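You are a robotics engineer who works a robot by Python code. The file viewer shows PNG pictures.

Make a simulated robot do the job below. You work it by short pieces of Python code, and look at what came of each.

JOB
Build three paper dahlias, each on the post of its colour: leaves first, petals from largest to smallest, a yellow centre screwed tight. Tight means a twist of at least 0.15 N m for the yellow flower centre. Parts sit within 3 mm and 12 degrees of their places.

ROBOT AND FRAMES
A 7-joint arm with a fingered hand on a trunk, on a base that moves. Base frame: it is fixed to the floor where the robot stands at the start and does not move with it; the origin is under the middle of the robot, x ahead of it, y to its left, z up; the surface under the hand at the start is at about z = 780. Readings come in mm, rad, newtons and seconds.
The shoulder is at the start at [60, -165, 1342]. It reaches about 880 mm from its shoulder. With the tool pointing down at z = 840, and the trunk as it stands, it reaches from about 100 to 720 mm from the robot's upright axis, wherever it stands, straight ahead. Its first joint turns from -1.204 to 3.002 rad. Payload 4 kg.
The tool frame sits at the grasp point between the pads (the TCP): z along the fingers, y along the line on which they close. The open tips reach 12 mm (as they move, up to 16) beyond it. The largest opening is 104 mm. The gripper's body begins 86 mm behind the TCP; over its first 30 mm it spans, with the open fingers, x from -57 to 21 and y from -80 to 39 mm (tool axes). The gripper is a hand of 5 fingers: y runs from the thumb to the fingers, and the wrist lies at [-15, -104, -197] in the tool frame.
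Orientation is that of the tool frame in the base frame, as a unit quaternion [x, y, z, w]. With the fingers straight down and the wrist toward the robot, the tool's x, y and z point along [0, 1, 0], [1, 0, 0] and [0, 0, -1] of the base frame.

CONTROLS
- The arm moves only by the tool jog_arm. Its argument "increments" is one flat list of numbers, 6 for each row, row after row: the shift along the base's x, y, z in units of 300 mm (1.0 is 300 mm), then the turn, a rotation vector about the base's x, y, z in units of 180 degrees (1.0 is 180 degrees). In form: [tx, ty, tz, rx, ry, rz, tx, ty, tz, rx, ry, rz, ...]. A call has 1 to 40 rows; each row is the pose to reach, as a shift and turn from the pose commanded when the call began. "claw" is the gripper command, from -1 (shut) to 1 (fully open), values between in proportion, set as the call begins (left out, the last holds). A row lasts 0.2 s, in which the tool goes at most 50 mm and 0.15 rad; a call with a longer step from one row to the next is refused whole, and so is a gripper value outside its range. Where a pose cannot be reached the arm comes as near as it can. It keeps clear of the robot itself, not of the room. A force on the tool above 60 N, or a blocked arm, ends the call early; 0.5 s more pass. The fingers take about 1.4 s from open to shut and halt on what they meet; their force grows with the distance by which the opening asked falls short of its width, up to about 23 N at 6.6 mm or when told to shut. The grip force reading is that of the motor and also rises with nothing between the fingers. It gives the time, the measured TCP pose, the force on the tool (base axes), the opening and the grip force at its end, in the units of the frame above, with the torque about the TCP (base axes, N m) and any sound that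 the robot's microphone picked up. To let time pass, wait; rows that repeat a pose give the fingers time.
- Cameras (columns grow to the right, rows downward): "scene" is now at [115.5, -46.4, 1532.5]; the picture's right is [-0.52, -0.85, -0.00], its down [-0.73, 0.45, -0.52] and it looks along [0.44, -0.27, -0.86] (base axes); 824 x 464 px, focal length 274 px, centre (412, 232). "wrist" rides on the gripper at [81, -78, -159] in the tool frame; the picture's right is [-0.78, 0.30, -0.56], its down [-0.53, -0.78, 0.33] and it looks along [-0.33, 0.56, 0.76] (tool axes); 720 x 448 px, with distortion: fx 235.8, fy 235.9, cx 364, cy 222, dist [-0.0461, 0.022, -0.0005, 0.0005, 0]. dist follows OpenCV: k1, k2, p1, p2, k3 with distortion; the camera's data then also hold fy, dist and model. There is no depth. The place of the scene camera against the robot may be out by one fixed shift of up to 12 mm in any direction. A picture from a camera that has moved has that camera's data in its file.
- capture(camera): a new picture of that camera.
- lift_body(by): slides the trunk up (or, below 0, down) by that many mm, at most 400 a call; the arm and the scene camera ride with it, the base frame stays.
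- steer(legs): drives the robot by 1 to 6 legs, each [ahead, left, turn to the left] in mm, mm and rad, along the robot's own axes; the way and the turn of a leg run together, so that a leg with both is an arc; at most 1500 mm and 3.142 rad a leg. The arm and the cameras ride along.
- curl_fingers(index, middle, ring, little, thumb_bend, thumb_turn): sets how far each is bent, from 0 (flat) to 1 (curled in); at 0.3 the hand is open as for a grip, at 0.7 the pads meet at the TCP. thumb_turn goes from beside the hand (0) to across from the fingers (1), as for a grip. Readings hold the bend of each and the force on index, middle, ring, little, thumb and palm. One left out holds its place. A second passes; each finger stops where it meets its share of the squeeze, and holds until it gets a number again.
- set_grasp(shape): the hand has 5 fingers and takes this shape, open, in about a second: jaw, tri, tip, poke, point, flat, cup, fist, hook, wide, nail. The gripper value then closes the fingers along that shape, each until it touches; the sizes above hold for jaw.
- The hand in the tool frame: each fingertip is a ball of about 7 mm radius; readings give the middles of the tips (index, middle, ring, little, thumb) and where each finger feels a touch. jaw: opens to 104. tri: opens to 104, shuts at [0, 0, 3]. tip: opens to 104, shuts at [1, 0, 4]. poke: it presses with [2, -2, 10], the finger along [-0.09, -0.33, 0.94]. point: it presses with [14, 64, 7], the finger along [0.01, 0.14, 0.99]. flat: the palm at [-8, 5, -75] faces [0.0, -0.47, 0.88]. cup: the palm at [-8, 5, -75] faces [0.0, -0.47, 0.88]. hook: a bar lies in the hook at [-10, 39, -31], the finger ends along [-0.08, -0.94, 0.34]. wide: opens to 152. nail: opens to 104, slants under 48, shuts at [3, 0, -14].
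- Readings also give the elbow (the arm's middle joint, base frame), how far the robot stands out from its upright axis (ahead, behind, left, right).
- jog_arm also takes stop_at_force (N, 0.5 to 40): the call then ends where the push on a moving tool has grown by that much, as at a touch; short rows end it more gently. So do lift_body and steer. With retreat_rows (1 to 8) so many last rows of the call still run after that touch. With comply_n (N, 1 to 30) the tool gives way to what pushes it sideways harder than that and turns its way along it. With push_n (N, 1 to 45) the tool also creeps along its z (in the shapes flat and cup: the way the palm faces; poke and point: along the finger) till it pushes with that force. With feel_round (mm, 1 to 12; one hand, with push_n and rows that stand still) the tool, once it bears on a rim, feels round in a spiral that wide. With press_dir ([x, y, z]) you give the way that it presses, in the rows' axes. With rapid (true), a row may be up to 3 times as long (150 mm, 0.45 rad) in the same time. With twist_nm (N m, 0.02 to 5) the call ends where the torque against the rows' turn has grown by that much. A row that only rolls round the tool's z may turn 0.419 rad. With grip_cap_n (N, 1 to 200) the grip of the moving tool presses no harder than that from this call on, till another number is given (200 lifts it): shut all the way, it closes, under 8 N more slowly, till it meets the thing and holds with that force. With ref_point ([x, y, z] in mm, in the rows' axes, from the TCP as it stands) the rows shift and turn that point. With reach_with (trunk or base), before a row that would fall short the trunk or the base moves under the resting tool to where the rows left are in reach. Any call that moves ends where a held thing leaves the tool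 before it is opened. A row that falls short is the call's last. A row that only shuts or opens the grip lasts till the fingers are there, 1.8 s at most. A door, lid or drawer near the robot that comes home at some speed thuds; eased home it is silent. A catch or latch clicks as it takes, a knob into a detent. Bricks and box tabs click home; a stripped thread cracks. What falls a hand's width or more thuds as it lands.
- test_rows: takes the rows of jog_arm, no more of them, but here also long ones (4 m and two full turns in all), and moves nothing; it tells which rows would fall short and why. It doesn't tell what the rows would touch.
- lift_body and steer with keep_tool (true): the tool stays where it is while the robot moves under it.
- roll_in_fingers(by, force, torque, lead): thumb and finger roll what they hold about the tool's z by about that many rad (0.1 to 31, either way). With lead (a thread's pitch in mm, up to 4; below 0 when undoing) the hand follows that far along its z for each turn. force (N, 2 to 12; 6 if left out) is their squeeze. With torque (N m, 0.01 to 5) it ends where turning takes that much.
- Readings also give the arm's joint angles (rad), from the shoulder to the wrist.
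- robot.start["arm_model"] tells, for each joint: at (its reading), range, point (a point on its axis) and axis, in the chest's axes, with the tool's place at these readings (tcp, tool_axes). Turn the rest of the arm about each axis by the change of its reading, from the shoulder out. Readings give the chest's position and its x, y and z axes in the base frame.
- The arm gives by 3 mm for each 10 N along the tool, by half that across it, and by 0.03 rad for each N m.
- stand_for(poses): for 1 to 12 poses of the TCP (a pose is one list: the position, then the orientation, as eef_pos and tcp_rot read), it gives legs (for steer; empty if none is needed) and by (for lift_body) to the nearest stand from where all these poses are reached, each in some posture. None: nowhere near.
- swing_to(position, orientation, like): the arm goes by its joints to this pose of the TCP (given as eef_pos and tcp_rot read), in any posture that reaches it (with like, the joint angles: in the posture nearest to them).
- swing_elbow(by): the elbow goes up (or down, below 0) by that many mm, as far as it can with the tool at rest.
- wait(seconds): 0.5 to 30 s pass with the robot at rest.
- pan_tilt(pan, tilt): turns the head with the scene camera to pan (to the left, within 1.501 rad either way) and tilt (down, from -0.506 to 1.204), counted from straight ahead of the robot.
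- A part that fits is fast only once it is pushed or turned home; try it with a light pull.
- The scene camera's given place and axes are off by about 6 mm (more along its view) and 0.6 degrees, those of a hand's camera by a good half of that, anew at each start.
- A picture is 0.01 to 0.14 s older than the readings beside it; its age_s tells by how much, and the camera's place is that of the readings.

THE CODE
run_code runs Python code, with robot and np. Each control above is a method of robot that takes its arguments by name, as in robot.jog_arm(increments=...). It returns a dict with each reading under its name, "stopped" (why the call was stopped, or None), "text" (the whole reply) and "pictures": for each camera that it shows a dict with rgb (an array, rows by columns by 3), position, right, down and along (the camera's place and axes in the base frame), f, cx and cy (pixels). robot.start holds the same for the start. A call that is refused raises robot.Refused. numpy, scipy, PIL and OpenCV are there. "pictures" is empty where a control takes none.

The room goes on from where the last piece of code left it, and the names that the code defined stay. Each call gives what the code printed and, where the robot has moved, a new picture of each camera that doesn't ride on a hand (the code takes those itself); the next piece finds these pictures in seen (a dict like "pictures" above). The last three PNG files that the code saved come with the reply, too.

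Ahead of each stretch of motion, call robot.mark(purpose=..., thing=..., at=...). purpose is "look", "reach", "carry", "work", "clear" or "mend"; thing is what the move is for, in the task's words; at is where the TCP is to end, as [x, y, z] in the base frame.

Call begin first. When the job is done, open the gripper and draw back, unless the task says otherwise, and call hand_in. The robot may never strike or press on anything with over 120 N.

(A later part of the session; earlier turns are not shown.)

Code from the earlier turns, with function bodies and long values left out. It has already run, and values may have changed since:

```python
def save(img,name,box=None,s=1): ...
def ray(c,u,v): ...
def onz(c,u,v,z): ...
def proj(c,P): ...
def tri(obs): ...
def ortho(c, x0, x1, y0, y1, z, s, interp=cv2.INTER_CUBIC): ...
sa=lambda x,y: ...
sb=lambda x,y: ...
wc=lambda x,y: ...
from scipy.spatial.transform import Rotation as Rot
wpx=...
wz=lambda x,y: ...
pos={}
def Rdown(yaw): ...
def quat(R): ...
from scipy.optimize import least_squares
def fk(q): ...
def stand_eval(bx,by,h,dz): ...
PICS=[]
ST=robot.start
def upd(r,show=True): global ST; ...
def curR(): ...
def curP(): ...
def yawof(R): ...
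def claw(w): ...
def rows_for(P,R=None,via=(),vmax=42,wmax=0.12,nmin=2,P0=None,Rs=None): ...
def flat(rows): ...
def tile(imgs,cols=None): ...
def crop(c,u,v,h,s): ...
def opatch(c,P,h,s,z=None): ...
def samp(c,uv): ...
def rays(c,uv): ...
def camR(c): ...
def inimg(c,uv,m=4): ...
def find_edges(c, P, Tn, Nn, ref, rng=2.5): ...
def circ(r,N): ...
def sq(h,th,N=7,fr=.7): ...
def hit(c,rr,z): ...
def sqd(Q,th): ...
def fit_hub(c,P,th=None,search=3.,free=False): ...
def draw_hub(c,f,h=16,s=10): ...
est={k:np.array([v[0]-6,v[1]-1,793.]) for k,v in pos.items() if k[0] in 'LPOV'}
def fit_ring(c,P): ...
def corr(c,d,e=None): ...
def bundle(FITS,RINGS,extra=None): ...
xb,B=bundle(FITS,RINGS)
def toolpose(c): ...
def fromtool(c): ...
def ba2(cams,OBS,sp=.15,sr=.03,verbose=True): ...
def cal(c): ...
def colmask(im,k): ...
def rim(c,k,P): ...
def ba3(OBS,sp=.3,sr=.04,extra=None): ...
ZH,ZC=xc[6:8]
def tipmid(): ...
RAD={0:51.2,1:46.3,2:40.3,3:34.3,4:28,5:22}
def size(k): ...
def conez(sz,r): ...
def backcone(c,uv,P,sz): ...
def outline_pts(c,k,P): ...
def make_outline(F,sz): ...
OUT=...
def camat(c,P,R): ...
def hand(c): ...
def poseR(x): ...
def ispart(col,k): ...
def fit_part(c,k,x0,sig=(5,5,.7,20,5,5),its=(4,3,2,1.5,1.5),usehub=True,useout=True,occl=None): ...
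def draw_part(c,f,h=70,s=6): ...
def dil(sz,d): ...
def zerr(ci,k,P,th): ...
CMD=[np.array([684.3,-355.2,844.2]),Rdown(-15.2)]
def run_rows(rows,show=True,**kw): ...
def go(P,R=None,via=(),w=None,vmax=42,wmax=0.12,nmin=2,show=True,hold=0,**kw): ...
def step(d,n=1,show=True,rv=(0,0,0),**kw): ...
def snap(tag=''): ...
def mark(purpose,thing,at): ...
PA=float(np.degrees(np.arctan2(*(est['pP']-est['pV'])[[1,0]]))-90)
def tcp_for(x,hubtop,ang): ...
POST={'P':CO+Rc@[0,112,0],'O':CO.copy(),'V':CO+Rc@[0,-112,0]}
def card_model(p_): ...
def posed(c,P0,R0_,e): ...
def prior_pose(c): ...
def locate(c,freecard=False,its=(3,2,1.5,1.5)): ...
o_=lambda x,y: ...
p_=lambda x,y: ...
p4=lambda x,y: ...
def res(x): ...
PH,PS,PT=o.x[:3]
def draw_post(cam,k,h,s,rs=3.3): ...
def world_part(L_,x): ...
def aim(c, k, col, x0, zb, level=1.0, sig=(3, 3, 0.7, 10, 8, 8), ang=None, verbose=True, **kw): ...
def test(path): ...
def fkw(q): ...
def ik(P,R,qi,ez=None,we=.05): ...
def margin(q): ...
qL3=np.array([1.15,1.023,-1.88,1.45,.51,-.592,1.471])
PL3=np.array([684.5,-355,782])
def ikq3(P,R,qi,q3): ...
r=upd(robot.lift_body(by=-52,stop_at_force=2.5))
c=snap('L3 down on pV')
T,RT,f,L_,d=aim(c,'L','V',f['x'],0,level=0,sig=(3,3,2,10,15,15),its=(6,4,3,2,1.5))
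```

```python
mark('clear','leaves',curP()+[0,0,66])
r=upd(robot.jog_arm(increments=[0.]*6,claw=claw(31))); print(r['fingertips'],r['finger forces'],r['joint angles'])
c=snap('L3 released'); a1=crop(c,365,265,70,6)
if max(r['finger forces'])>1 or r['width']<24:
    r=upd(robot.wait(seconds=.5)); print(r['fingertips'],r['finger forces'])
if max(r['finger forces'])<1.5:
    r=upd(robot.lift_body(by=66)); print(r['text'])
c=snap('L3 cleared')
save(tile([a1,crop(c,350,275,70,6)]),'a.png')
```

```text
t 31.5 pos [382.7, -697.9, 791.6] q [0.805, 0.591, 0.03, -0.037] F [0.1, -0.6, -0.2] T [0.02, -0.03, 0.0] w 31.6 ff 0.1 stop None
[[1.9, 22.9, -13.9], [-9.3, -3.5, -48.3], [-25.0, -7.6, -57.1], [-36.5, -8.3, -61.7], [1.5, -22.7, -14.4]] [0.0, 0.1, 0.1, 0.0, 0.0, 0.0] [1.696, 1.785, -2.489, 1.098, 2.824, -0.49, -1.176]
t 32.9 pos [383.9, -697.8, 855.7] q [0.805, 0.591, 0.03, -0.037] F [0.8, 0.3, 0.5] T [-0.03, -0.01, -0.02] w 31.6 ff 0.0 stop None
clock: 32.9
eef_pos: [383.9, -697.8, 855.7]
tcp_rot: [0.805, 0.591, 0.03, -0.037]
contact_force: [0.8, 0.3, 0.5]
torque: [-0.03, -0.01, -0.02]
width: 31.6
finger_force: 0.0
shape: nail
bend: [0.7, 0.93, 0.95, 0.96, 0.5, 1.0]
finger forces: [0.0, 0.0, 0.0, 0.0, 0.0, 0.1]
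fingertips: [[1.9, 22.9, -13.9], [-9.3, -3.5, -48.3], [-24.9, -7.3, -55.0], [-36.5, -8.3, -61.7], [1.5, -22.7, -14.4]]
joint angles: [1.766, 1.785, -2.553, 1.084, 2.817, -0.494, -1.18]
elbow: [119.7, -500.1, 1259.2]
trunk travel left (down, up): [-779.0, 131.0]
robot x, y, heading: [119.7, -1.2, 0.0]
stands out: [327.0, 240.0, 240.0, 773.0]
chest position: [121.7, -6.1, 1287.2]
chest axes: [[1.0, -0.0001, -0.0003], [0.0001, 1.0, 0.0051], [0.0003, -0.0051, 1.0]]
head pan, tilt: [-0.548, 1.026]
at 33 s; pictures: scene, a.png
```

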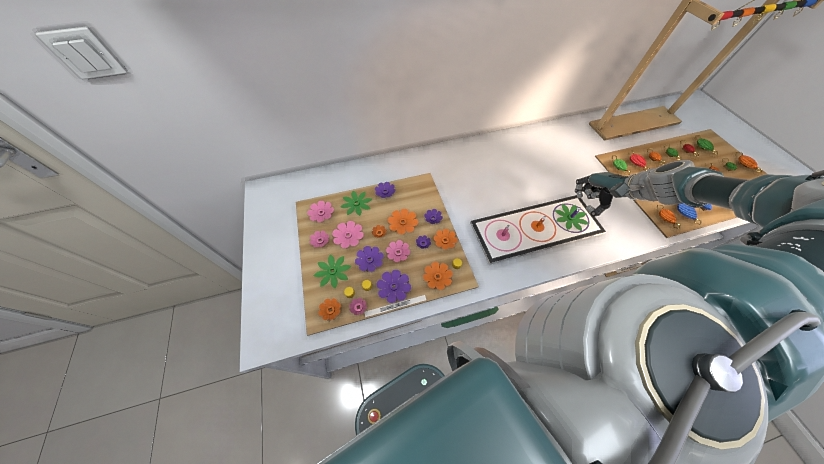

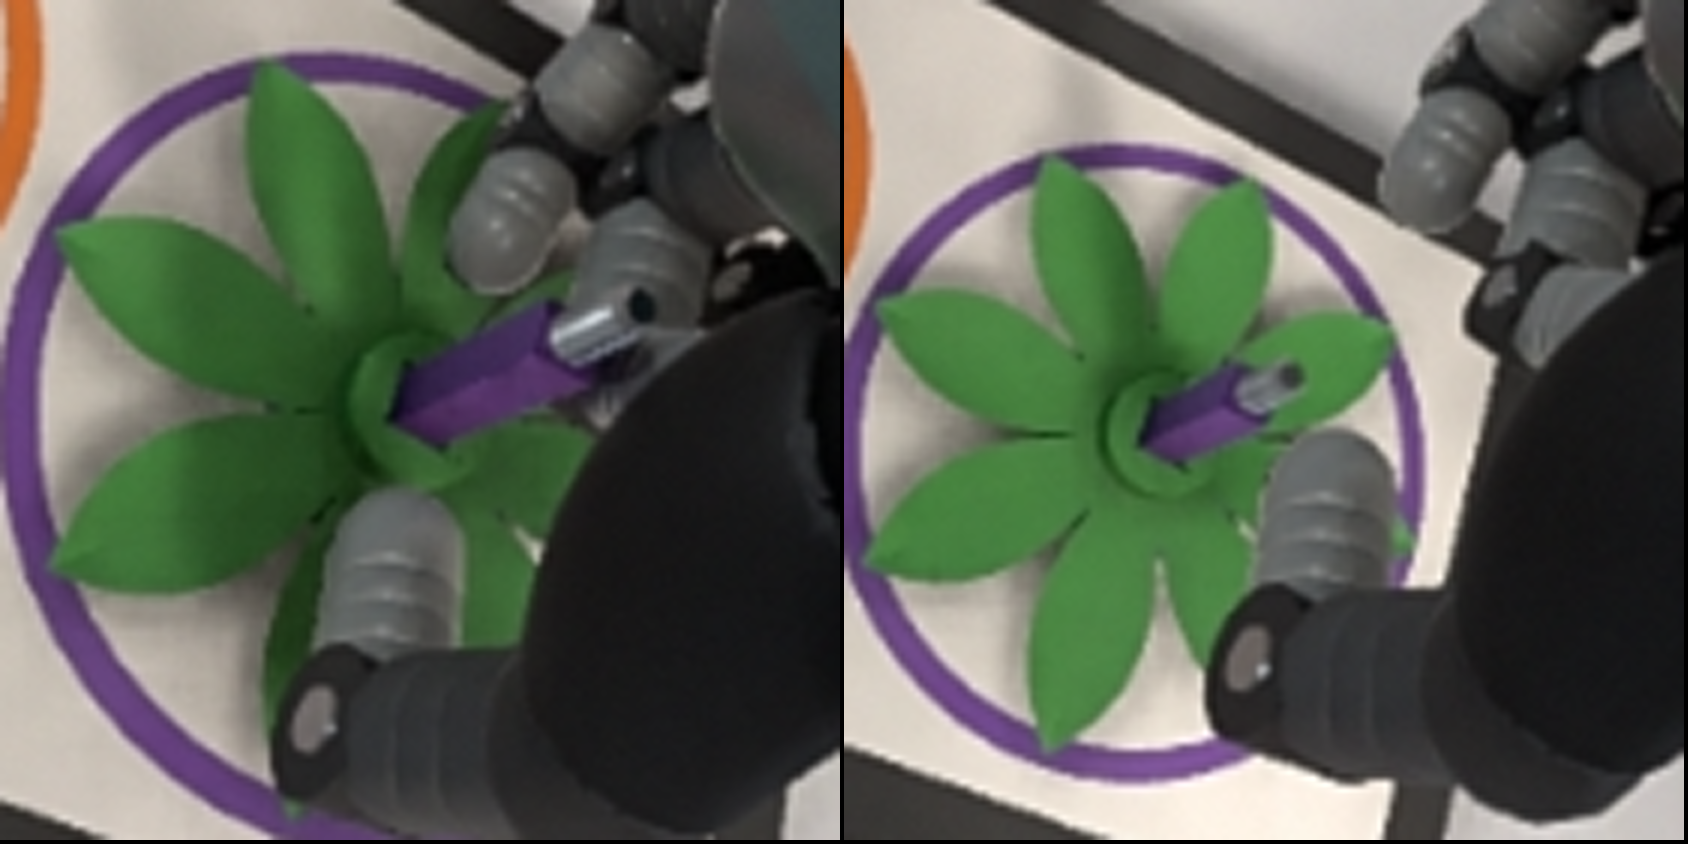

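```python
CMD[0]=curP(); CMD[1]=curR(); c['cmd']=(CMD[0].copy(),CMD[1].copy())
def seat(c,k,col,zt,show=True):
    L_=locate(c); f=fit_part(L_['cam'],k,[*(POST[col]+[0,0,zt]),PA,0,0],sig=(.5,.5,4,4,4,4),its=(3,2,1.5,1.5))
    if show: print('seat',k,f['x']-[*POST[col],PA,0,0],f['n'],f['rms'])
    return f,L_
f,L_=seat(c,'L','V',5.5); CMD[0]=L_['P'].copy(); CMD[1]=L_['R'].copy(); print(L_['e'][:6])
TH={k:B[k][2] for k in B if k[0]!='p'}; TH.update(L2=-13.2,O1=-15.1,V3=-18.9,V4=3.3)
# yellow centres
def fit_disc(c,P,k='Y',r0=12.,free=True):
    P=np.array(P,float)
    for rg in (3,2,1.5,1.5):
        p_,t_,n_=circ(r0,40); ref=np.median(samp(c,proj(c,P+circ(5,8)[0])),0)
        e,g,s=find_edges(c,P+p_,t_,n_,ref,rg); Q=hit(c,rays(c,e),P[2]); w_=np.clip((g-3)/10,0,1)*s
        o=least_squares(lambda x:np.r_[w_*(np.linalg.norm(Q[:,:2]-x[:2],axis=1)-x[2]),(x[2]-r0)*(.05 if free else 5)],[*P[:2],r0],loss='cauchy',f_scale=.3); P[:2]=o.x[:2]; rr=o.x[2]
        if free: r0=rr
    return P,rr
for k in ('Y1','Y2','Y3'):
    ob=[]
    for ci in (0,1,2):
        cc=cal(PICS[ci]); P=onz(cal(PICS[0]),*wz(*wpx[k]),804)
        if inimg(cc,proj(cc,P+circ(13,8)[0])).all():
            Pf,rr=fit_disc(cc,P); ob.append((cc,*proj(cc,Pf)[0])); print(k,ci,Pf,round(rr,1))
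    est[k]=Pf.copy()
ONTRAY=[k for k in est if k[0] in 'LPOVY' and k!='L3']
def obst(k):
    if k[0]=='Y': return est[k]+circ(12.5,24)[0]
    sz=size(k); Pp=OUT[sz][0]
    if sz==0: Pp=np.r_[Pp,circ(51,8)[0]]
    return est[k]+Rot.from_euler('z',TH[k],degrees=True).apply(Pp)
def clearance(k,yaw,others,gap=4):
    R=RAD[size(k)] if k[0]!='Y' else 12; Rz=Rot.from_euler('z',yaw,degrees=True)
    out=[]
    for (a,b,rad) in ((R+gap+7,8.5,7),(R+gap+7,-8.5,7),(-R-gap-8,2.5,8)):
        tp=est[k]+Rz.apply([a,b,0]); ds=[(np.linalg.norm(obst(o)[:,:2]-tp[:2],axis=1).min()-rad,o) for o in others if o!=k] or [(99,'')]
        out.append(min(ds))
    d,o=min(out); return round(float(d),1),o
left=list(ONTRAY)
for col,lf,y in (('V',None,'Y3'),('O','L2','Y2'),('P','L1','Y1')):
    if lf: left.remove(lf)
    for i in range(1,6):
        k=f'{col}{i}'; base=TH[k]+22.5*(i%2)
        print(k,est[k][:2],[(round(base+45*m),round(PA+22.5*(i%2)+45*m),*clearance(k,base+45*m,left)) for m in (-2,-1,0,1)]); left.remove(k)
    left.remove(y)
```

```text
seat L [-0.08  0.69  7.72  0.28  0.12 -0.47] [18, 16, 107] 0.23
[-0.35 -1.64  1.69  0.36 -0.12 -0.06]
Y1 0 [508.21 -26.18 804.  ] 11.7
Y2 0 [502.41 -73.16 804.  ] 11.8
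Y2 1 [502.18 -72.42 804.  ] 11.8
Y2 2 [503.68 -72.93 804.  ] 11.9
Y3 0 [ 432.71 -311.99  804.  ] 12.0
Y3 1 [ 432.11 -311.37  804.  ] 12.0
Y3 2 [ 433.76 -311.85  804.  ] 12.0
V1 [ 466.1  -133.65] [(-84, -82, 14.8, 'P5'), (-39, -37, 2.1, 'P3'), (6, 8, 2.6, 'V2'), (51, 53, -5.1, 'Y2')]
V2 [ 568.1  -113.33] [(-105, -105, -5.0, 'P3'), (-60, -60, 9.0, 'O5'), (-15, -15, 7.3, 'P1'), (30, 30, 1.0, 'P1')]
V3 [ 759.16 -262.14] [(-86, -82, -2.6, 'L2'), (-41, -37, 23.1, 'L2'), (4, 8, 31.3, 'O1'), (49, 53, 10.1, 'L2')]
V4 [ 594.3  -339.09] [(-87, -105, 3.2, 'O1'), (-42, -60, 15.2, 'O3'), (3, -15, 5.1, 'O3'), (48, 30, 4.4, 'O1')]
V5 [ 535.44 -267.18] [(-90, -82, -4.7, 'O3'), (-45, -37, 11.2, 'O3'), (0, 8, 8.1, 'O1'), (45, 53, -3.9, 'O3')]
O1 [ 629.19 -253.66] [(-83, -82, -7.1, 'O5'), (-38, -37, 2.5, 'P3'), (7, 8, 29.3, 'P3'), (52, 53, 10.3, 'O5')]
O2 [ 430.64 -247.82] [(-111, -105, 53.9, 'P3'), (-66, -60, 23.0, 'O3'), (-21, -15, 24.8, 'O3'), (24, 30, 37.8, 'P3')]
O3 [ 511.93 -327.18] [(-83, -82, 55.7, 'P3'), (-38, -37, 84.3, 'P3'), (7, 8, 80.3, 'P3'), (52, 53, 55.2, 'P3')]
O4 [492.35  32.23] [(-95, -105, 1.8, 'P5'), (-50, -60, 4.0, 'Y1'), (-5, -15, 14.4, 'L1'), (40, 30, 9.3, 'P5')]
O5 [ 630.56 -175.31] [(-106, -82, 3.6, 'P1'), (-61, -37, 20.4, 'P1'), (-16, 8, 19.3, 'P3'), (29, 53, 10.2, 'P1')]
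P1 [670.67 -94.3 ] [(-85, -82, -3.7, 'P4'), (-40, -37, 40.8, 'P4'), (5, 8, 16.3, 'P2'), (50, 53, -4.6, 'P4')]
P2 [785.32 -55.78] [(-111, -105, 69.9, 'P4'), (-66, -60, 37.7, 'P4'), (-21, -15, 11.1, 'P4'), (24, 30, 34.7, 'P4')]
P3 [ 547.3  -192.23] [(-83, -82, 104.5, 'Y1'), (-38, -37, 110.8, 'P5'), (7, 8, 139.5, 'P5'), (52, 53, 119.1, 'Y1')]
P4 [694.37 -17.79] [(-96, -105, 156.9, 'Y1'), (-51, -60, 147.3, 'Y1'), (-6, -15, 126.9, 'Y1'), (39, 30, 133.9, 'Y1')]
P5 [462.68 -30.78] [(-84, -82, 30.3, 'Y1'), (-39, -37, 4.6, 'Y1'), (6, 8, -4.2, 'Y1'), (51, 53, 4.4, 'Y1')]
at 33 s; pictures: none, as the robot has not moved
```

```python
HUBH=6.5
yw=TH['V1']-22.5
H=np.r_[est['V1'][:2],835]-Rdown(yw)@[-2.5,0,0]
via=[[395,-620,885],[445,-300,880]]
rows=rows_for(H,Rdown(yw),via,P0=CMD[0],Rs=CMD[1]); print(len(rows),robot.test_rows(increments=flat(rows))['text'].split('\n')[0])
print(test([(via[0],Rdown(-20)),(H,Rdown(yw)),(H-[0,0,40],Rdown(yw)),(via[1],Rdown(-37)),(POST['V']+[0,0,70],Rdown(-37.5)),(POST['V']+[0,0,10],Rdown(-37.5))]))
```

```text
21 would fall short: row 13, 14, 15, 16, 17, 18, 19, 20, 21 (row 13: joint 1, 2, 5 at its end (1 is at the shoulder); short by 42.0 mm and 0.035 rad; another posture of the arm reaches the last pose; with reach_with the robot looks for a place from which the rows are in reach)
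(19, 'would fall short: row 5, 6, 7, 8, 9, 10, 11, 12, 13, 14 (row 5: joint 1, 5 at its end (1 is at the shoulder); short by 9.0 mm and 0.017 rad; another posture of the arm reaches the last pose; with reach_with the robot looks for a place from which the rows are in reach)')
at 33 s; pictures: scene
```

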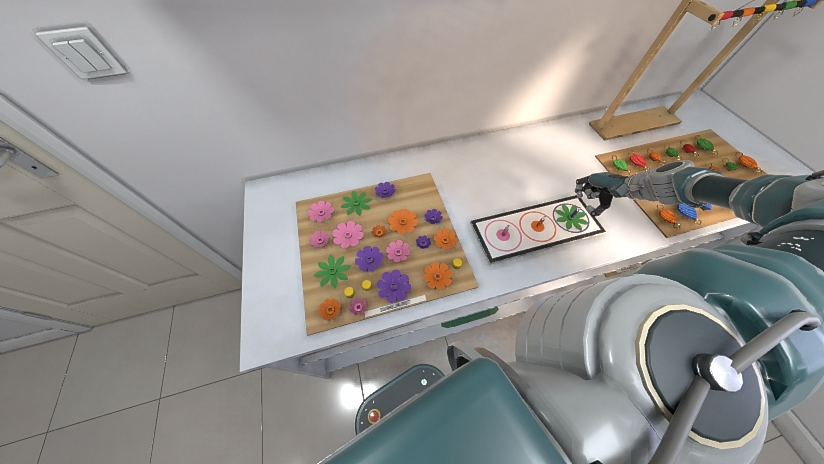

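```python
CH=np.array([121.5,-5.5,1287.]); qn=np.array(ST['joint angles'])
# family of postures with a low elbow, along the way tray -> purple post
q=ikq3(PL3,Rdown(-39),qL3,-1.2)[0]
qV1=ikq3(H+[0,0,40],Rdown(yw),q,-.9)[0]; print('V1',qV1,fkw(qV1)[2][3])
for ez in (1000,1050,1100):
    q=ik(H+[0,0,40],Rdown(yw),qV1,ez)[0]; print(ez)
    for s in np.linspace(0,1,7):
        P=H*(1-s)+s*(POST['V'])+0; P[2]=870; q,e=ik(P,Rdown(-38),q,ez+50*s); print('  ',q,fkw(q)[2][3].round(),round(margin(q).min(),2))
    q,e=ik(P-[0,0,65],Rdown(-38),q,ez); print('  seat',q,fkw(q)[2][3].round(),round(margin(q).min(),2))
for s in np.linspace(0,1,11):
    p_,R_,pts=fkw(qn*(1-s)+qV1*s); print(p_.round(),R_[:,2],pts[3].round())
```

```text
V1 [ 0.12  0.64 -0.9   2.31 -0.17 -1.91  1.59] [ 228.75 -354.52 1007.69]
1000
   [ 0.06  0.61 -0.84  2.3  -0.22 -1.87  1.52] [ 212. -346. 1000.] 0.14
   [-0.37  0.56 -0.26  2.38 -0.2  -1.58  1.17] [  95. -341. 1008.] 0.14
   [-0.56  0.43  0.2   2.34  0.01 -1.34  0.83] [  34. -310. 1017.] 0.17
   [-0.61  0.41  0.52  2.21  0.28 -1.2   0.57] [  20. -310. 1025.] 0.3
   [-0.6   0.47  0.73  2.    0.53 -1.11  0.33] [  26. -331. 1033.] 0.51
   [-0.55  0.57  0.87  1.72  0.72 -1.05  0.08] [  48. -360. 1042.] 0.61
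   [-0.4   0.69  0.97  1.36  0.86 -1.04 -0.23] [  93. -393. 1050.] 0.75
  seat [-0.07  0.52  1.14  1.19  0.61 -1.08 -0.58] [ 169. -348. 1000.] 0.92
1050
   [ 0.39  0.76 -1.21  2.3   0.   -1.9   1.85] [ 286. -386. 1050.] 0.11
   [-0.2   0.86 -0.53  2.38 -0.08 -1.63  1.51] [ 152. -416. 1058.] 0.14
   [-0.61  0.72  0.09  2.34  0.04 -1.33  1.15] [  51. -390. 1067.] 0.17
   [-0.74  0.63  0.45  2.21  0.29 -1.13  0.84] [  13. -371. 1075.] 0.3
   [-0.76  0.63  0.67  2.    0.54 -0.99  0.56] [   9. -376. 1083.] 0.39
   [-0.73  0.7   0.79  1.72  0.79 -0.9   0.27] [  25. -396. 1092.] 0.42
   [-0.63  0.82  0.85  1.36  1.03 -0.86 -0.07] [  61. -423. 1100.] 0.52
  seat [-0.4   0.7   0.82  1.19  0.93 -0.84 -0.28] [  96. -394. 1050.] 0.75
1100
   [ 0.73  0.81 -1.57  2.3   0.18 -1.88  2.11] [ 347. -397. 1100.] 0.13
   [ 0.1   1.06 -0.9   2.38  0.03 -1.63  1.79] [ 211. -454. 1108.] 0.14
   [-0.62  0.96 -0.03  2.34  0.07 -1.32  1.41] [  84. -443. 1117.] 0.17
   [-0.86  0.82  0.4   2.21  0.27 -1.06  1.08] [  23. -419. 1125.] 0.29
   [-0.92  0.79  0.63  2.    0.54 -0.89  0.77] [   8. -414. 1133.] 0.23
   [-0.91  0.84  0.75  1.72  0.83 -0.76  0.45] [  19. -426. 1142.] 0.24
   [-0.84  0.94  0.77  1.36  1.17 -0.69  0.05] [  51. -448. 1150.] 0.31
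  seat [-0.6   0.85  0.64  1.19  1.12 -0.65 -0.11] [  75. -429. 1100.] 0.56
[ 384. -693.  859.] [ 0.    0.09 -1.  ] [ 125. -500. 1258.]
[ 417. -608.  855.] [-0.21  0.2  -0.96] [ 162. -505. 1271.]
[ 419. -528.  842.] [-0.46  0.2  -0.86] [ 201. -505. 1272.]
[ 406. -462.  828.] [-0.68  0.08 -0.73] [ 238. -500. 1260.]
[ 393. -410.  813.] [-0.78 -0.1  -0.61] [ 269. -490. 1236.]
[ 389. -362.  798.] [-0.79 -0.28 -0.55] [ 292. -476. 1203.]
[ 396. -309.  786.] [-0.72 -0.39 -0.58] [ 304. -458. 1164.]
[ 411. -250.  783.] [-0.6  -0.42 -0.68] [ 303. -437. 1121.]
[ 431. -190.  795.] [-0.46 -0.33 -0.82] [ 290. -412. 1079.]
[ 452. -145.  828.] [-0.26 -0.17 -0.95] [ 265. -384. 1040.]
[ 468. -132.  875.] [-0.  0. -1.] [ 229. -355. 1008.]
at 33 s; pictures: none, as the robot has not moved
```

```python
for v1,v2 in (([470,-610,885],[560,-400,880]),([500,-590,885],[620,-380,880]),([530,-580,885],[660,-380,880])):
    rows=rows_for(H,Rdown(yw),[v1,v2],P0=CMD[0],Rs=CMD[1]); print(len(rows),robot.test_rows(increments=flat(rows))['text'].split('\n')[0])
    print('  ',test([(v1,Rdown(-15)),(v2,Rdown(-20)),(H,Rdown(yw)),(H-[0,0,40],Rdown(yw))]))
```

```text
24 every row is in reach
   (10, 'every row is in reach')
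26 every row is in reach
   (11, 'every row is in reach')
29 every row is in reach
   (10, 'every row is in reach')
at 33 s; pictures: scene
```

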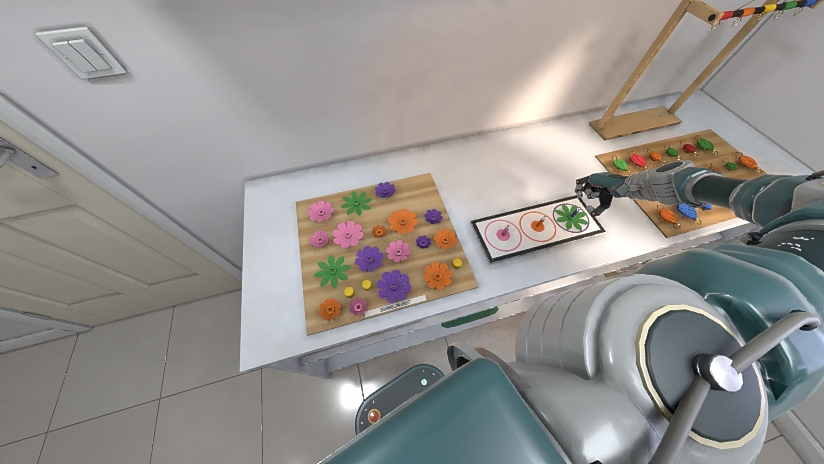

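```python
mark('reach','largest purple petals',H-[0,0,38])
r=go(H,Rdown(yw),[[470,-610,885],[560,-400,880]]); print(r['joint angles'],r['elbow'])
r=upd(robot.set_grasp(shape='tri')); print(r['fingertips'],r['bend'])
c=snap('over V1'); save(c['rgb'],'a.png',None,2)
print(test([(H-[0,0,40],Rdown(yw)),([445,-300,880],Rdown(-37)),(POST['V']+[0,0,70],Rdown(-37.5)),(POST['V']+[0,0,10],Rdown(-37.5))]))
```

```text
t 38.9 pos [466.4, -131.0, 835.2] q [0.902, 0.432, -0.002, -0.001] F [0.2, 0.5, 0.0] T [-0.02, 0.02, 0.0] w 31.6 ff 0.1 stop None
   reading - commanded [-1.27  0.71  0.2 ] [0.   0.26 0.15]
[0.824, 0.766, -1.754, 2.215, 0.211, -1.81, 2.251] [366.4, -387.0, 1111.1]
t 39.8 pos [466.3, -131.0, 835.2] q [0.902, 0.432, -0.002, -0.001] F [0.1, -0.3, 0.2] T [0.01, -0.02, 0.0] w 94.9 ff 0.0 stop None
[[8.3, 56.6, 2.7], [-8.8, 51.8, 4.4], [-24.9, -7.3, -55.0], [-36.5, -8.3, -61.7], [1.4, -57.7, 2.5]] [0.31, 0.35, 0.95, 0.96, 0.33, 0.97]
(11, 'every row is in reach')
at 40 s; pictures: scene, a.png
```

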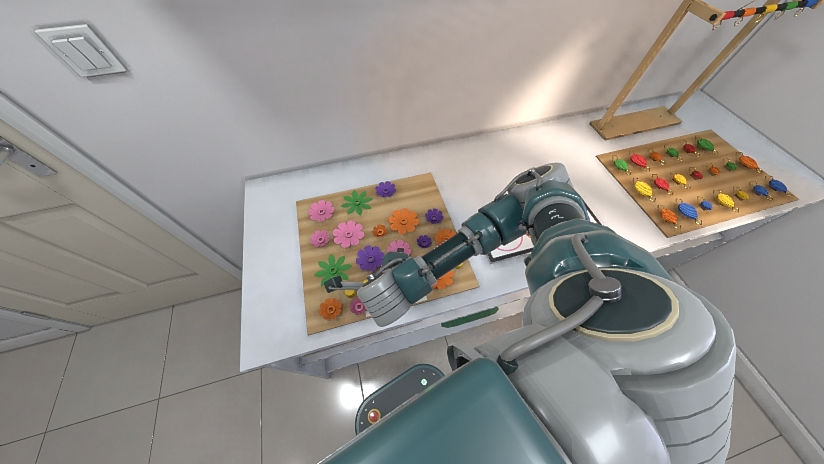

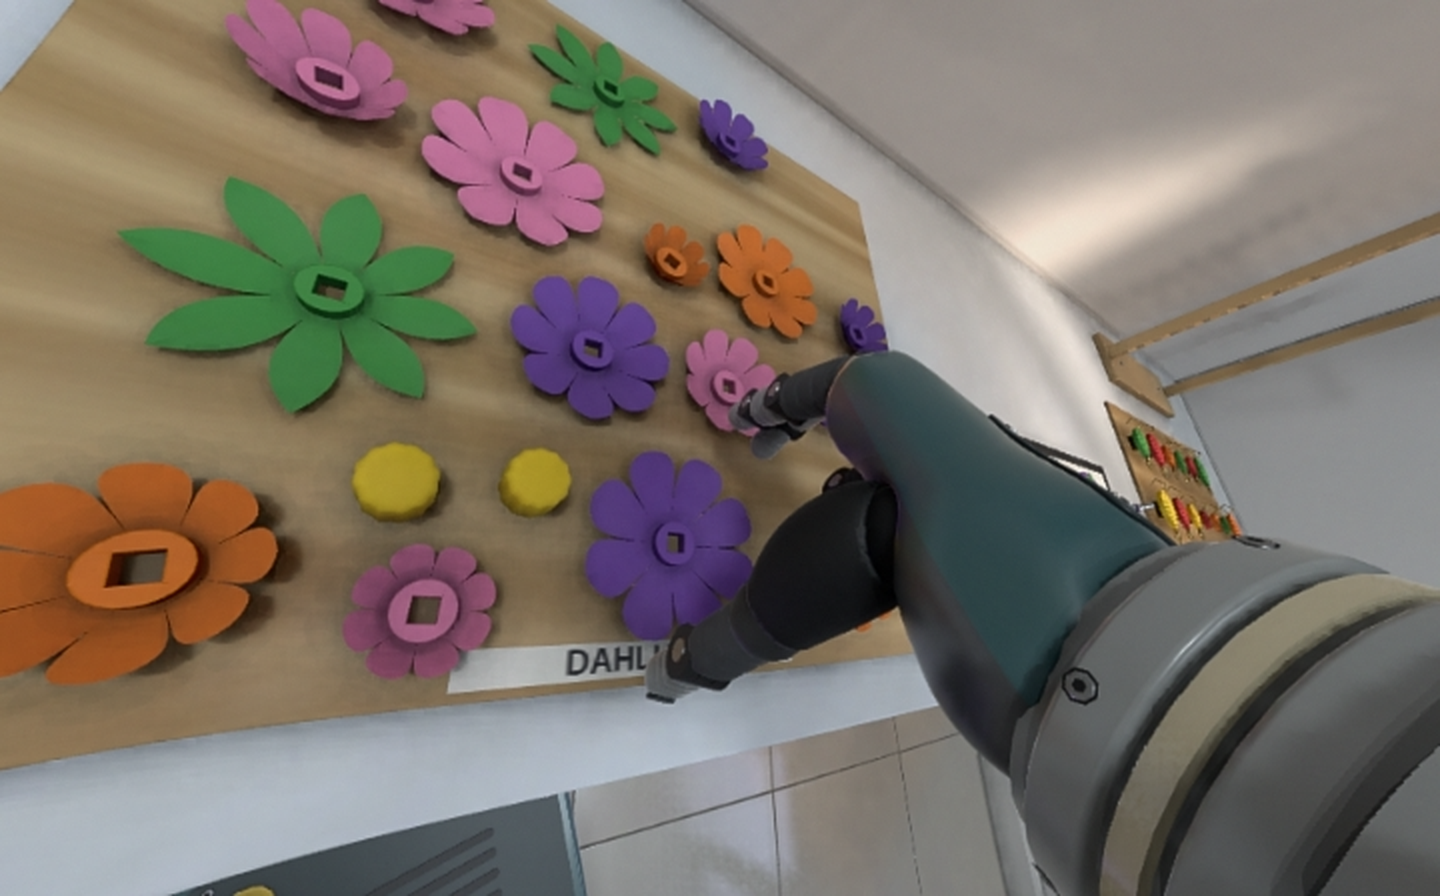

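```python
def camp(c): return camat(c,*prior_pose(c))
def survey(c,keys=None,upd_=True,minscale=.85):
    cc=camp(c); out={}
    for k in keys or ONTRAY:
        P=est[k]; D=(P-cc['position'])@camR(cc)
        if D[2]<50 or np.hypot(*D[:2])/D[2]>1.8 or not inimg(cc,proj(cc,P+circ(12,8)[0])).all(): continue
        if k[0]=='Y':
            continue
        h=fit_hub(cc,P,search=4)
        if h['score']<45 or h['scale']<minscale: continue
        f=fit_part(cc,k,[*h['P'],h['th'],0,0],sig=(2,2,.01,5,.3,.3),its=(2,1.5)); 
        if f['n'][1]<15: continue
        print(k,f['x'][:2],'moved',f['x'][:2]-P[:2],'th',round(f['x'][3],1),round(TH[k],1),f['n'],f['rms']); out[k]=f
        if upd_: est[k]=np.r_[f['x'][:2],ZH]; TH[k]=f['x'][3]
    return out
sv=survey(c)
V2h=np.r_[est['V2'][:2],835]
trip=[(H-[0,0,40],Rdown(yw)),([445,-300,880],Rdown(-37)),(POST['V']+[0,0,70],Rdown(-37.5)),(POST['V']+[0,0,10],Rdown(-37.5)),(POST['V']+[0,0,80],Rdown(-37.5)),(V2h,Rdown(-60)),(V2h-[0,0,40],Rdown(-60)),(POST['V']+[0,0,70],Rdown(-60)),(POST['V']+[0,0,10],Rdown(-60))]
print(test(trip))
cc=camp(c)
for k in ('Y1','Y2'):
    for z in (802,804,806): print(k,fit_disc(cc,np.r_[est[k][:2],z]))
save(tile([crop(c,198,241,32,10),crop(c,268,241,32,10)]),'a.png')
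```

```text
L1 [590.15  -9.39] moved [1.43 2.81] th -15.0 -14.2 [37, 28, 135] 0.25
P4 [696.13 -14.78] moved [1.75 3.01] th -3.3 -5.7 [40, 28, 75] 0.2
P5 [463.93 -28.15] moved [1.25 2.63] th -16.6 -16.8 [40, 28, 75] 0.22
O4 [493.71  35.3 ] moved [1.36 3.07] th -5.7 -4.7 [36, 28, 59] 0.17
V1 [ 467.33 -131.71] moved [1.24 1.94] th -16.2 -16.5 [37, 28, 64] 0.22
V2 [ 570.07 -111.27] moved [1.96 2.06] th -14.7 -15.2 [34, 18, 88] 0.27
(33, 'every row is in reach')
Y1 (array([510.12, -24.49, 802.  ]), np.float64(12.386175363867498))
Y1 (array([509.56, -24.42, 804.  ]), np.float64(12.25596980361096))
Y1 (array([509.01, -24.35, 806.  ]), np.float64(12.125048259599179))
Y2 (array([504.36, -72.31, 802.  ]), np.float64(12.35808452584612))
Y2 (array([503.86, -71.74, 804.  ]), np.float64(12.229977776894087))
Y2 (array([503.36, -71.17, 806.  ]), np.float64(12.102702362571968))
at 40 s; pictures: scene, a.png
```

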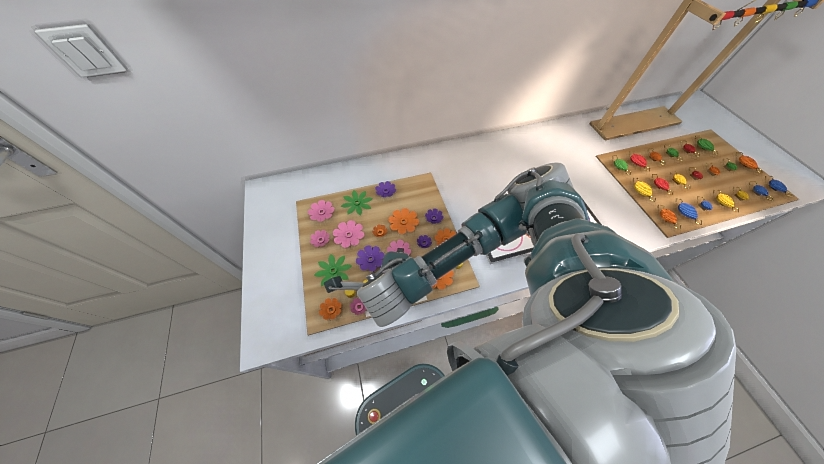

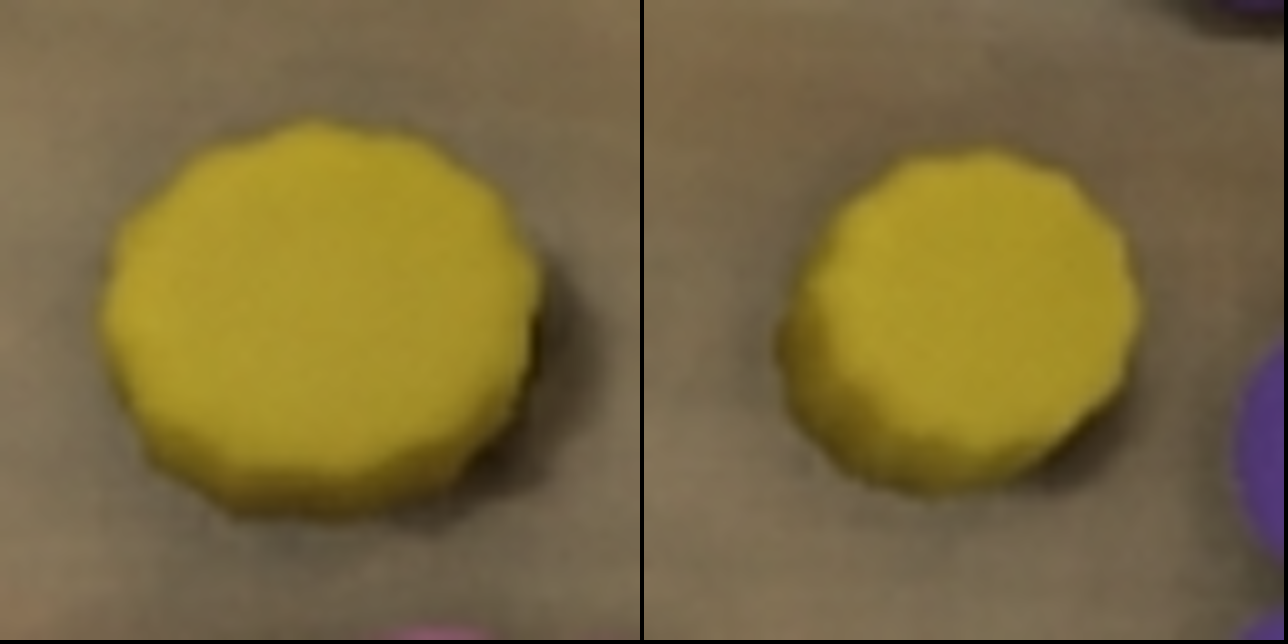

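```python
def grip_pose(c,k,yaw,off,z):
    # commanded pose that puts the part's axis at 'off' (tool x, y) with the TCP at height z
    Pp,Rp=prior_pose(c); R=Rdown(yaw)
    P=np.r_[est[k][:2],z]-R@[off[0],off[1],0]
    return CMD[0]+P-Pp, R@Rp.T@CMD[1]
G,RGp=grip_pose(c,'V1',TH['V1']-22.5,(0.3,0.3),801)
print(G,CMD[0])
r=go(G,RGp,[np.r_[G[:2],820]],w=104,vmax=6,stop_at_force=2); print(r['fingertips'],r['finger forces'])
c=snap('V1 low'); hz=ZH-prior_pose(c)[0][2]
f=fit_part(hand(c),'V1',[0,0,hz,22.5,0,0],sig=(3,3,.7,5,1,1)); print(hz,f['x'],f['n'],f['rms'])
save(draw_part(hand(c),f,95,5),'a.png')
```

```text
[ 467.6  -132.11  800.9 ] [ 467.67 -131.71  835.  ]
t 42.1 pos [467.9, -131.3, 800.5] q [0.901, 0.434, 0.0, 0.003] F [0.6, -1.1, 0.0] T [0.0, 0.01, -0.01] w 99.2 ff 0.0 stop None
   reading - commanded [ 0.3   0.81 -0.4 ] [-0.31 -0.02  0.26]
[[9.3, 58.8, 2.3], [-9.6, 58.9, 3.4], [-24.9, -7.3, -55.0], [-36.5, -8.3, -61.7], [0.0, -59.3, 1.5]] [0.1, 0.0, 0.0, 0.0, 0.1, 0.1]
-6.943321902285106 [ 0.96 -0.51 -7.75 22.27  1.04 -0.73] [38, 28, 53] 0.25
at 42 s; pictures: scene, a.png
```

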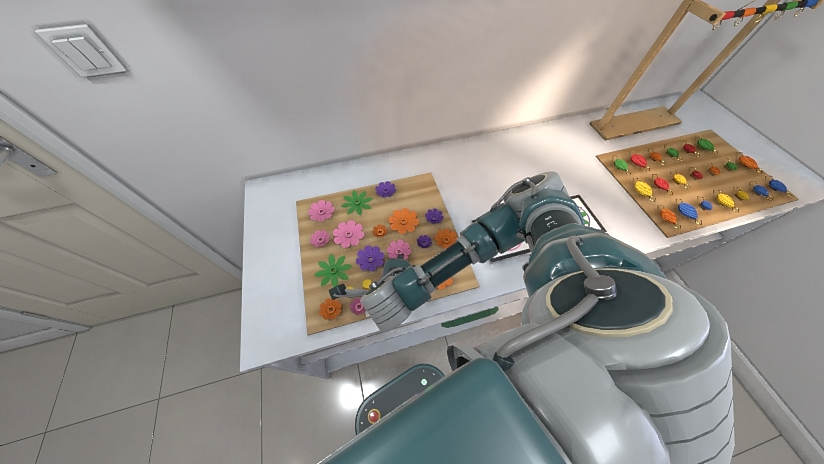

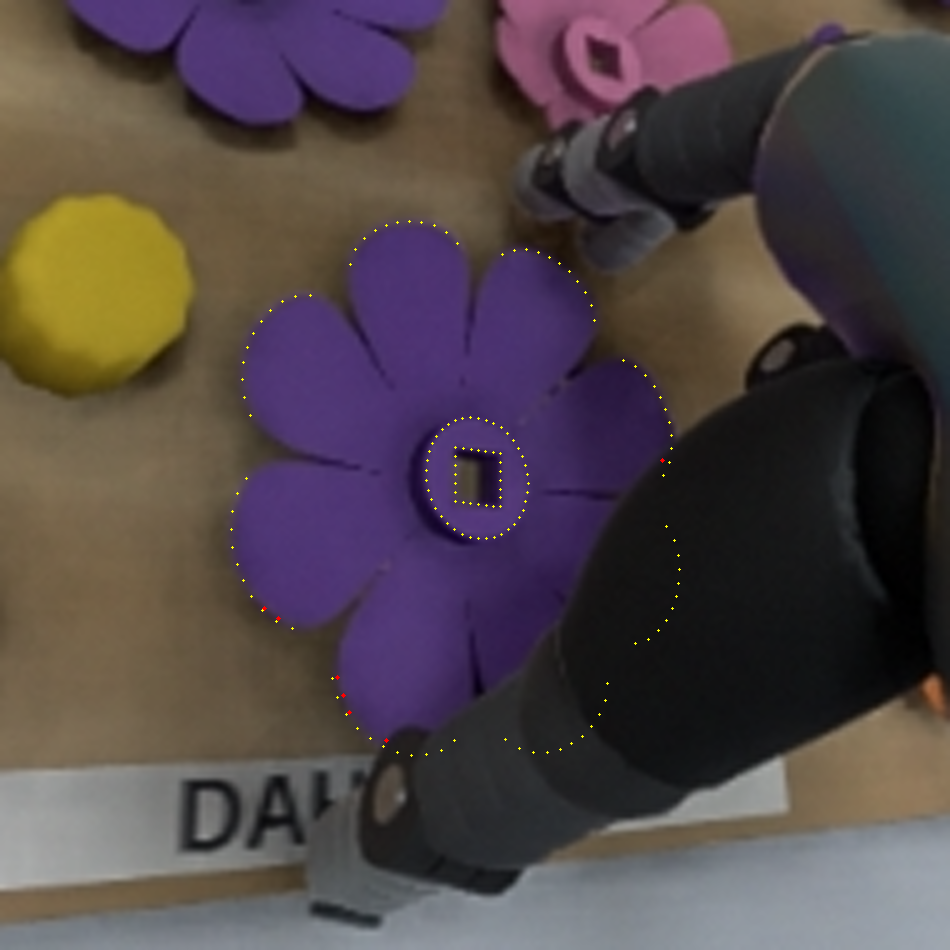

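```python
r=run_rows([[0,0,-1.5/300,0,0,0]]*5,claw=-1,grip_cap_n=5); print(r['text'])
c=snap('V1 shut'); hz=ZH-prior_pose(c)[0][2]
f=fit_part(hand(c),'V1',[0,0,hz,22.5,0,0],sig=(3,3,1,5,4,4)); print(hz,f['x'],f['n'],f['rms'])
save(draw_part(hand(c),f,95,5),'a.png')
```

```text
t 43.5 pos [466.9, -131.3, 799.6] q [0.901, 0.434, 0.0, 0.003] F [0.7, 0.0, 2.0] T [0.04, 0.04, 0.03] w 74.9 ff 0.2 stop None
   reading - commanded [-0.7   0.81  0.2 ] [-0.31 -0.02  0.26]
clock: 43.5
eef_pos: [466.9, -131.3, 799.6]
tcp_rot: [0.901, 0.434, 0.0, 0.003]
contact_force: [0.7, 0.0, 2.0]
mean force: [0.04, -0.22, 0.49]
torque: [0.04, 0.04, 0.03]
width: 74.9
finger_force: 0.2
shape: tri
bend: [0.4, 0.39, 0.98, 0.99, 0.43, 0.99]
finger forces: [0.1, 0.0, 0.0, 0.0, 1.1, 0.1]
fingertips: [[7.4, 44.4, 4.2], [-9.3, 47.3, 4.3], [-25.1, -7.3, -59.6], [-35.8, -7.1, -65.4], [0.1, -39.1, 4.4]]
touch: [-, -, -, -, [0.9, -41.5, 11.6]]
joint angles: [0.771, 0.742, -1.777, 2.119, 0.145, -1.738, 2.262]
elbow: [360.5, -381.2, 1092.1]
joints allow a turn about the tool's z of: [0.873, -1.92]
trunk travel left (down, up): [-779.0, 131.0]
robot x, y, heading: [119.7, -1.2, 0.0]
stands out: [404.0, 240.0, 240.0, 452.0]
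chest position: [122.3, -3.6, 1285.3]
chest axes: [[1.0, -0.0001, -0.0016], [0.0001, 1.0, 0.0024], [0.0016, -0.0024, 1.0]]
head pan, tilt: [-0.548, 1.026]
-5.743321902285061 [ -1.14  -2.37  -4.21  17.83   3.68 -12.34] [40, 28, 48] 0.2
at 43 s; pictures: scene, a.png
```

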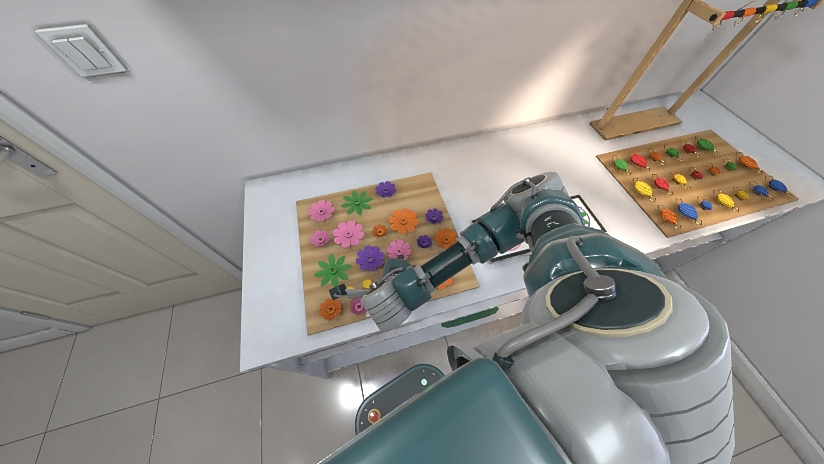

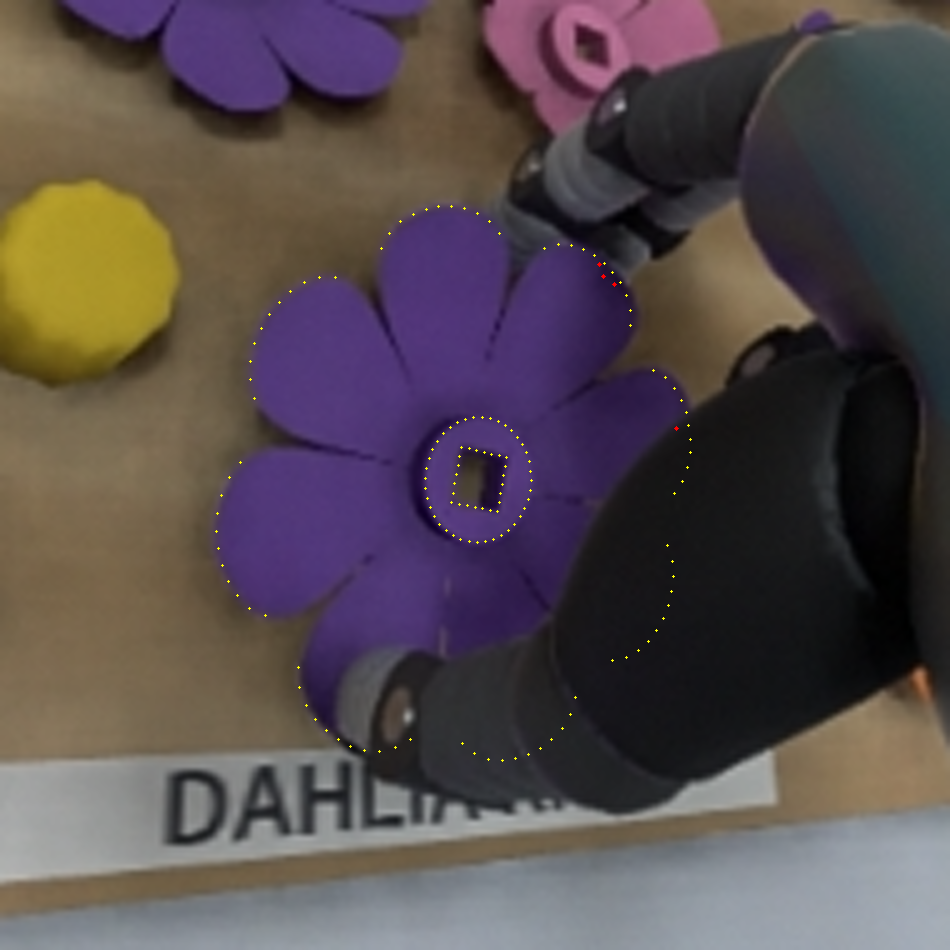

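```python
c=snap('V1 after'); print(c['age_s'])
f=fit_part(hand(c),'V1',f['x'],sig=(6,6,3,10,10,10),its=(8,6,4,3,2,1.5)); print(f['x'],f['n'],f['rms'])
save(tile([draw_part(hand(c),f,95,4.5),crop(seen['scene'],390,290,50,8)]),'a.png')
```

```text
0.042
[ -0.3   -2.7   -4.33  17.69   3.11 -14.51] [40, 28, 51] 0.22
at 44 s; pictures: a.png
```

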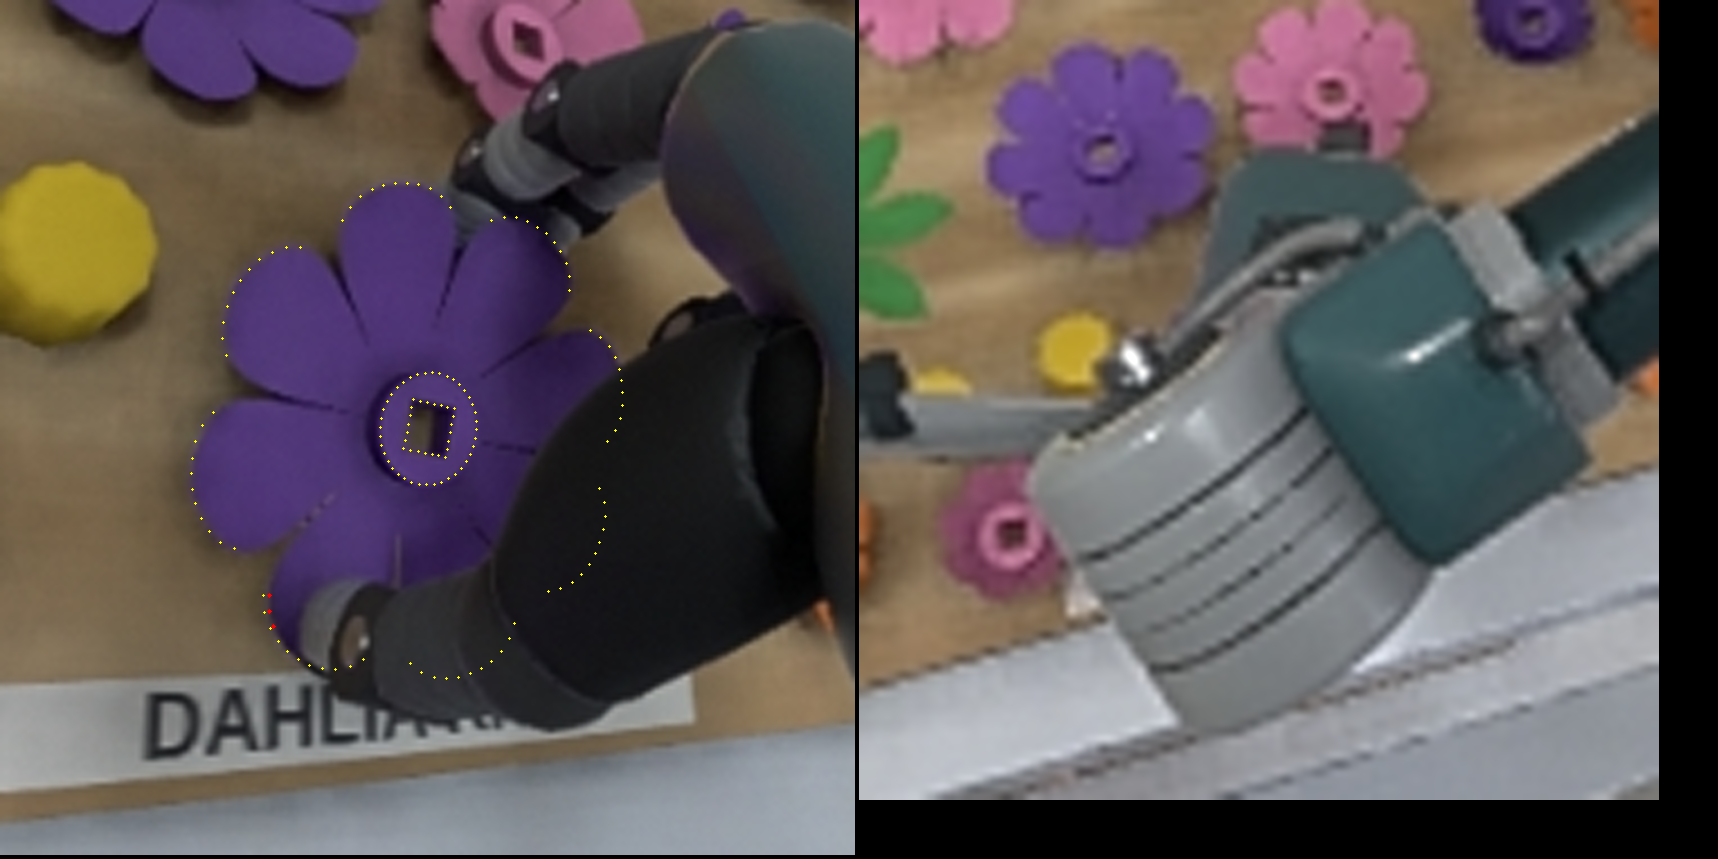

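```python
mark('mend','largest purple petals',CMD[0]+[0,0,25])
r=run_rows([[0,0,0,0,0,0]]*3,claw=1); print(r['fingertips'])
c=snap('V1 reopened'); hz=ZH-prior_pose(c)[0][2]
f=fit_part(hand(c),'V1',[0,-2,hz,18,0,0],sig=(6,6,1,10,10,10),its=(8,6,4,3,2,1.5)); print(hz,f['x'],f['n'],f['rms'])
save(draw_part(hand(c),f,95,5),'a.png')
def onx(c,u,v,x):
    cc=camat(c,np.zeros(3),np.eye(3)); o,d=ray(cc,u,v); return o+d*(x-o[0])/d[0]
for tg,pts in (('V1 low',[(552,165,16),(622,125,16),(390,790,9)]),('V1 shut',[(528,165,14.5),(615,105,14.5),(397,715,9)])):
    c_=[p_ for p_ in PICS if p_['tag']==tg][-1]; x_={'V1 low':[0.96,-0.51,-7.75],'V1 shut':[-1.14,-2.37,-4.21]}[tg]
    uv0=np.round(proj(hand(c_),x_)[0])
    print(tg,c_['st']['fingertips'][0],c_['st']['fingertips'][4],[onx(c_,uv0[0]-95+u/5-.5,uv0[1]-95+v/5-.5,x) for u,v,x in pts])
```

```text
t 49.1 pos [466.8, -131.3, 799.6] q [0.901, 0.434, 0.0, 0.003] F [0.1, 0.3, -0.1] T [-0.02, 0.0, -0.01] w 97.8 ff 0.0 stop None
   reading - commanded [-0.8   0.81  0.2 ] [-0.31 -0.02  0.26]
[[8.8, 57.5, 2.6], [-8.4, 59.0, 3.8], [-24.3, -7.0, -55.6], [-35.8, -7.5, -62.0], [0.7, -58.4, 1.0]]
-5.743321902285061 [ 0.64 -1.68 -7.07 18.82  0.98 -1.5 ] [39, 28, 48] 0.23
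V1 low [9.3, 58.8, 2.3] [0.0, -59.3, 1.5] [array([ 16.  ,  50.  , -11.79]), array([ 16.  ,  47.94, -31.99]), array([  9.  , -54.52, -17.55])]
V1 shut [7.4, 44.4, 4.2] [0.1, -39.1, 4.4] [array([14.5 , 51.66, -6.29]), array([ 14.5 ,  52.26, -30.64]), array([  9.  , -46.22, -17.43])]
at 49 s; pictures: scene, a.png
```

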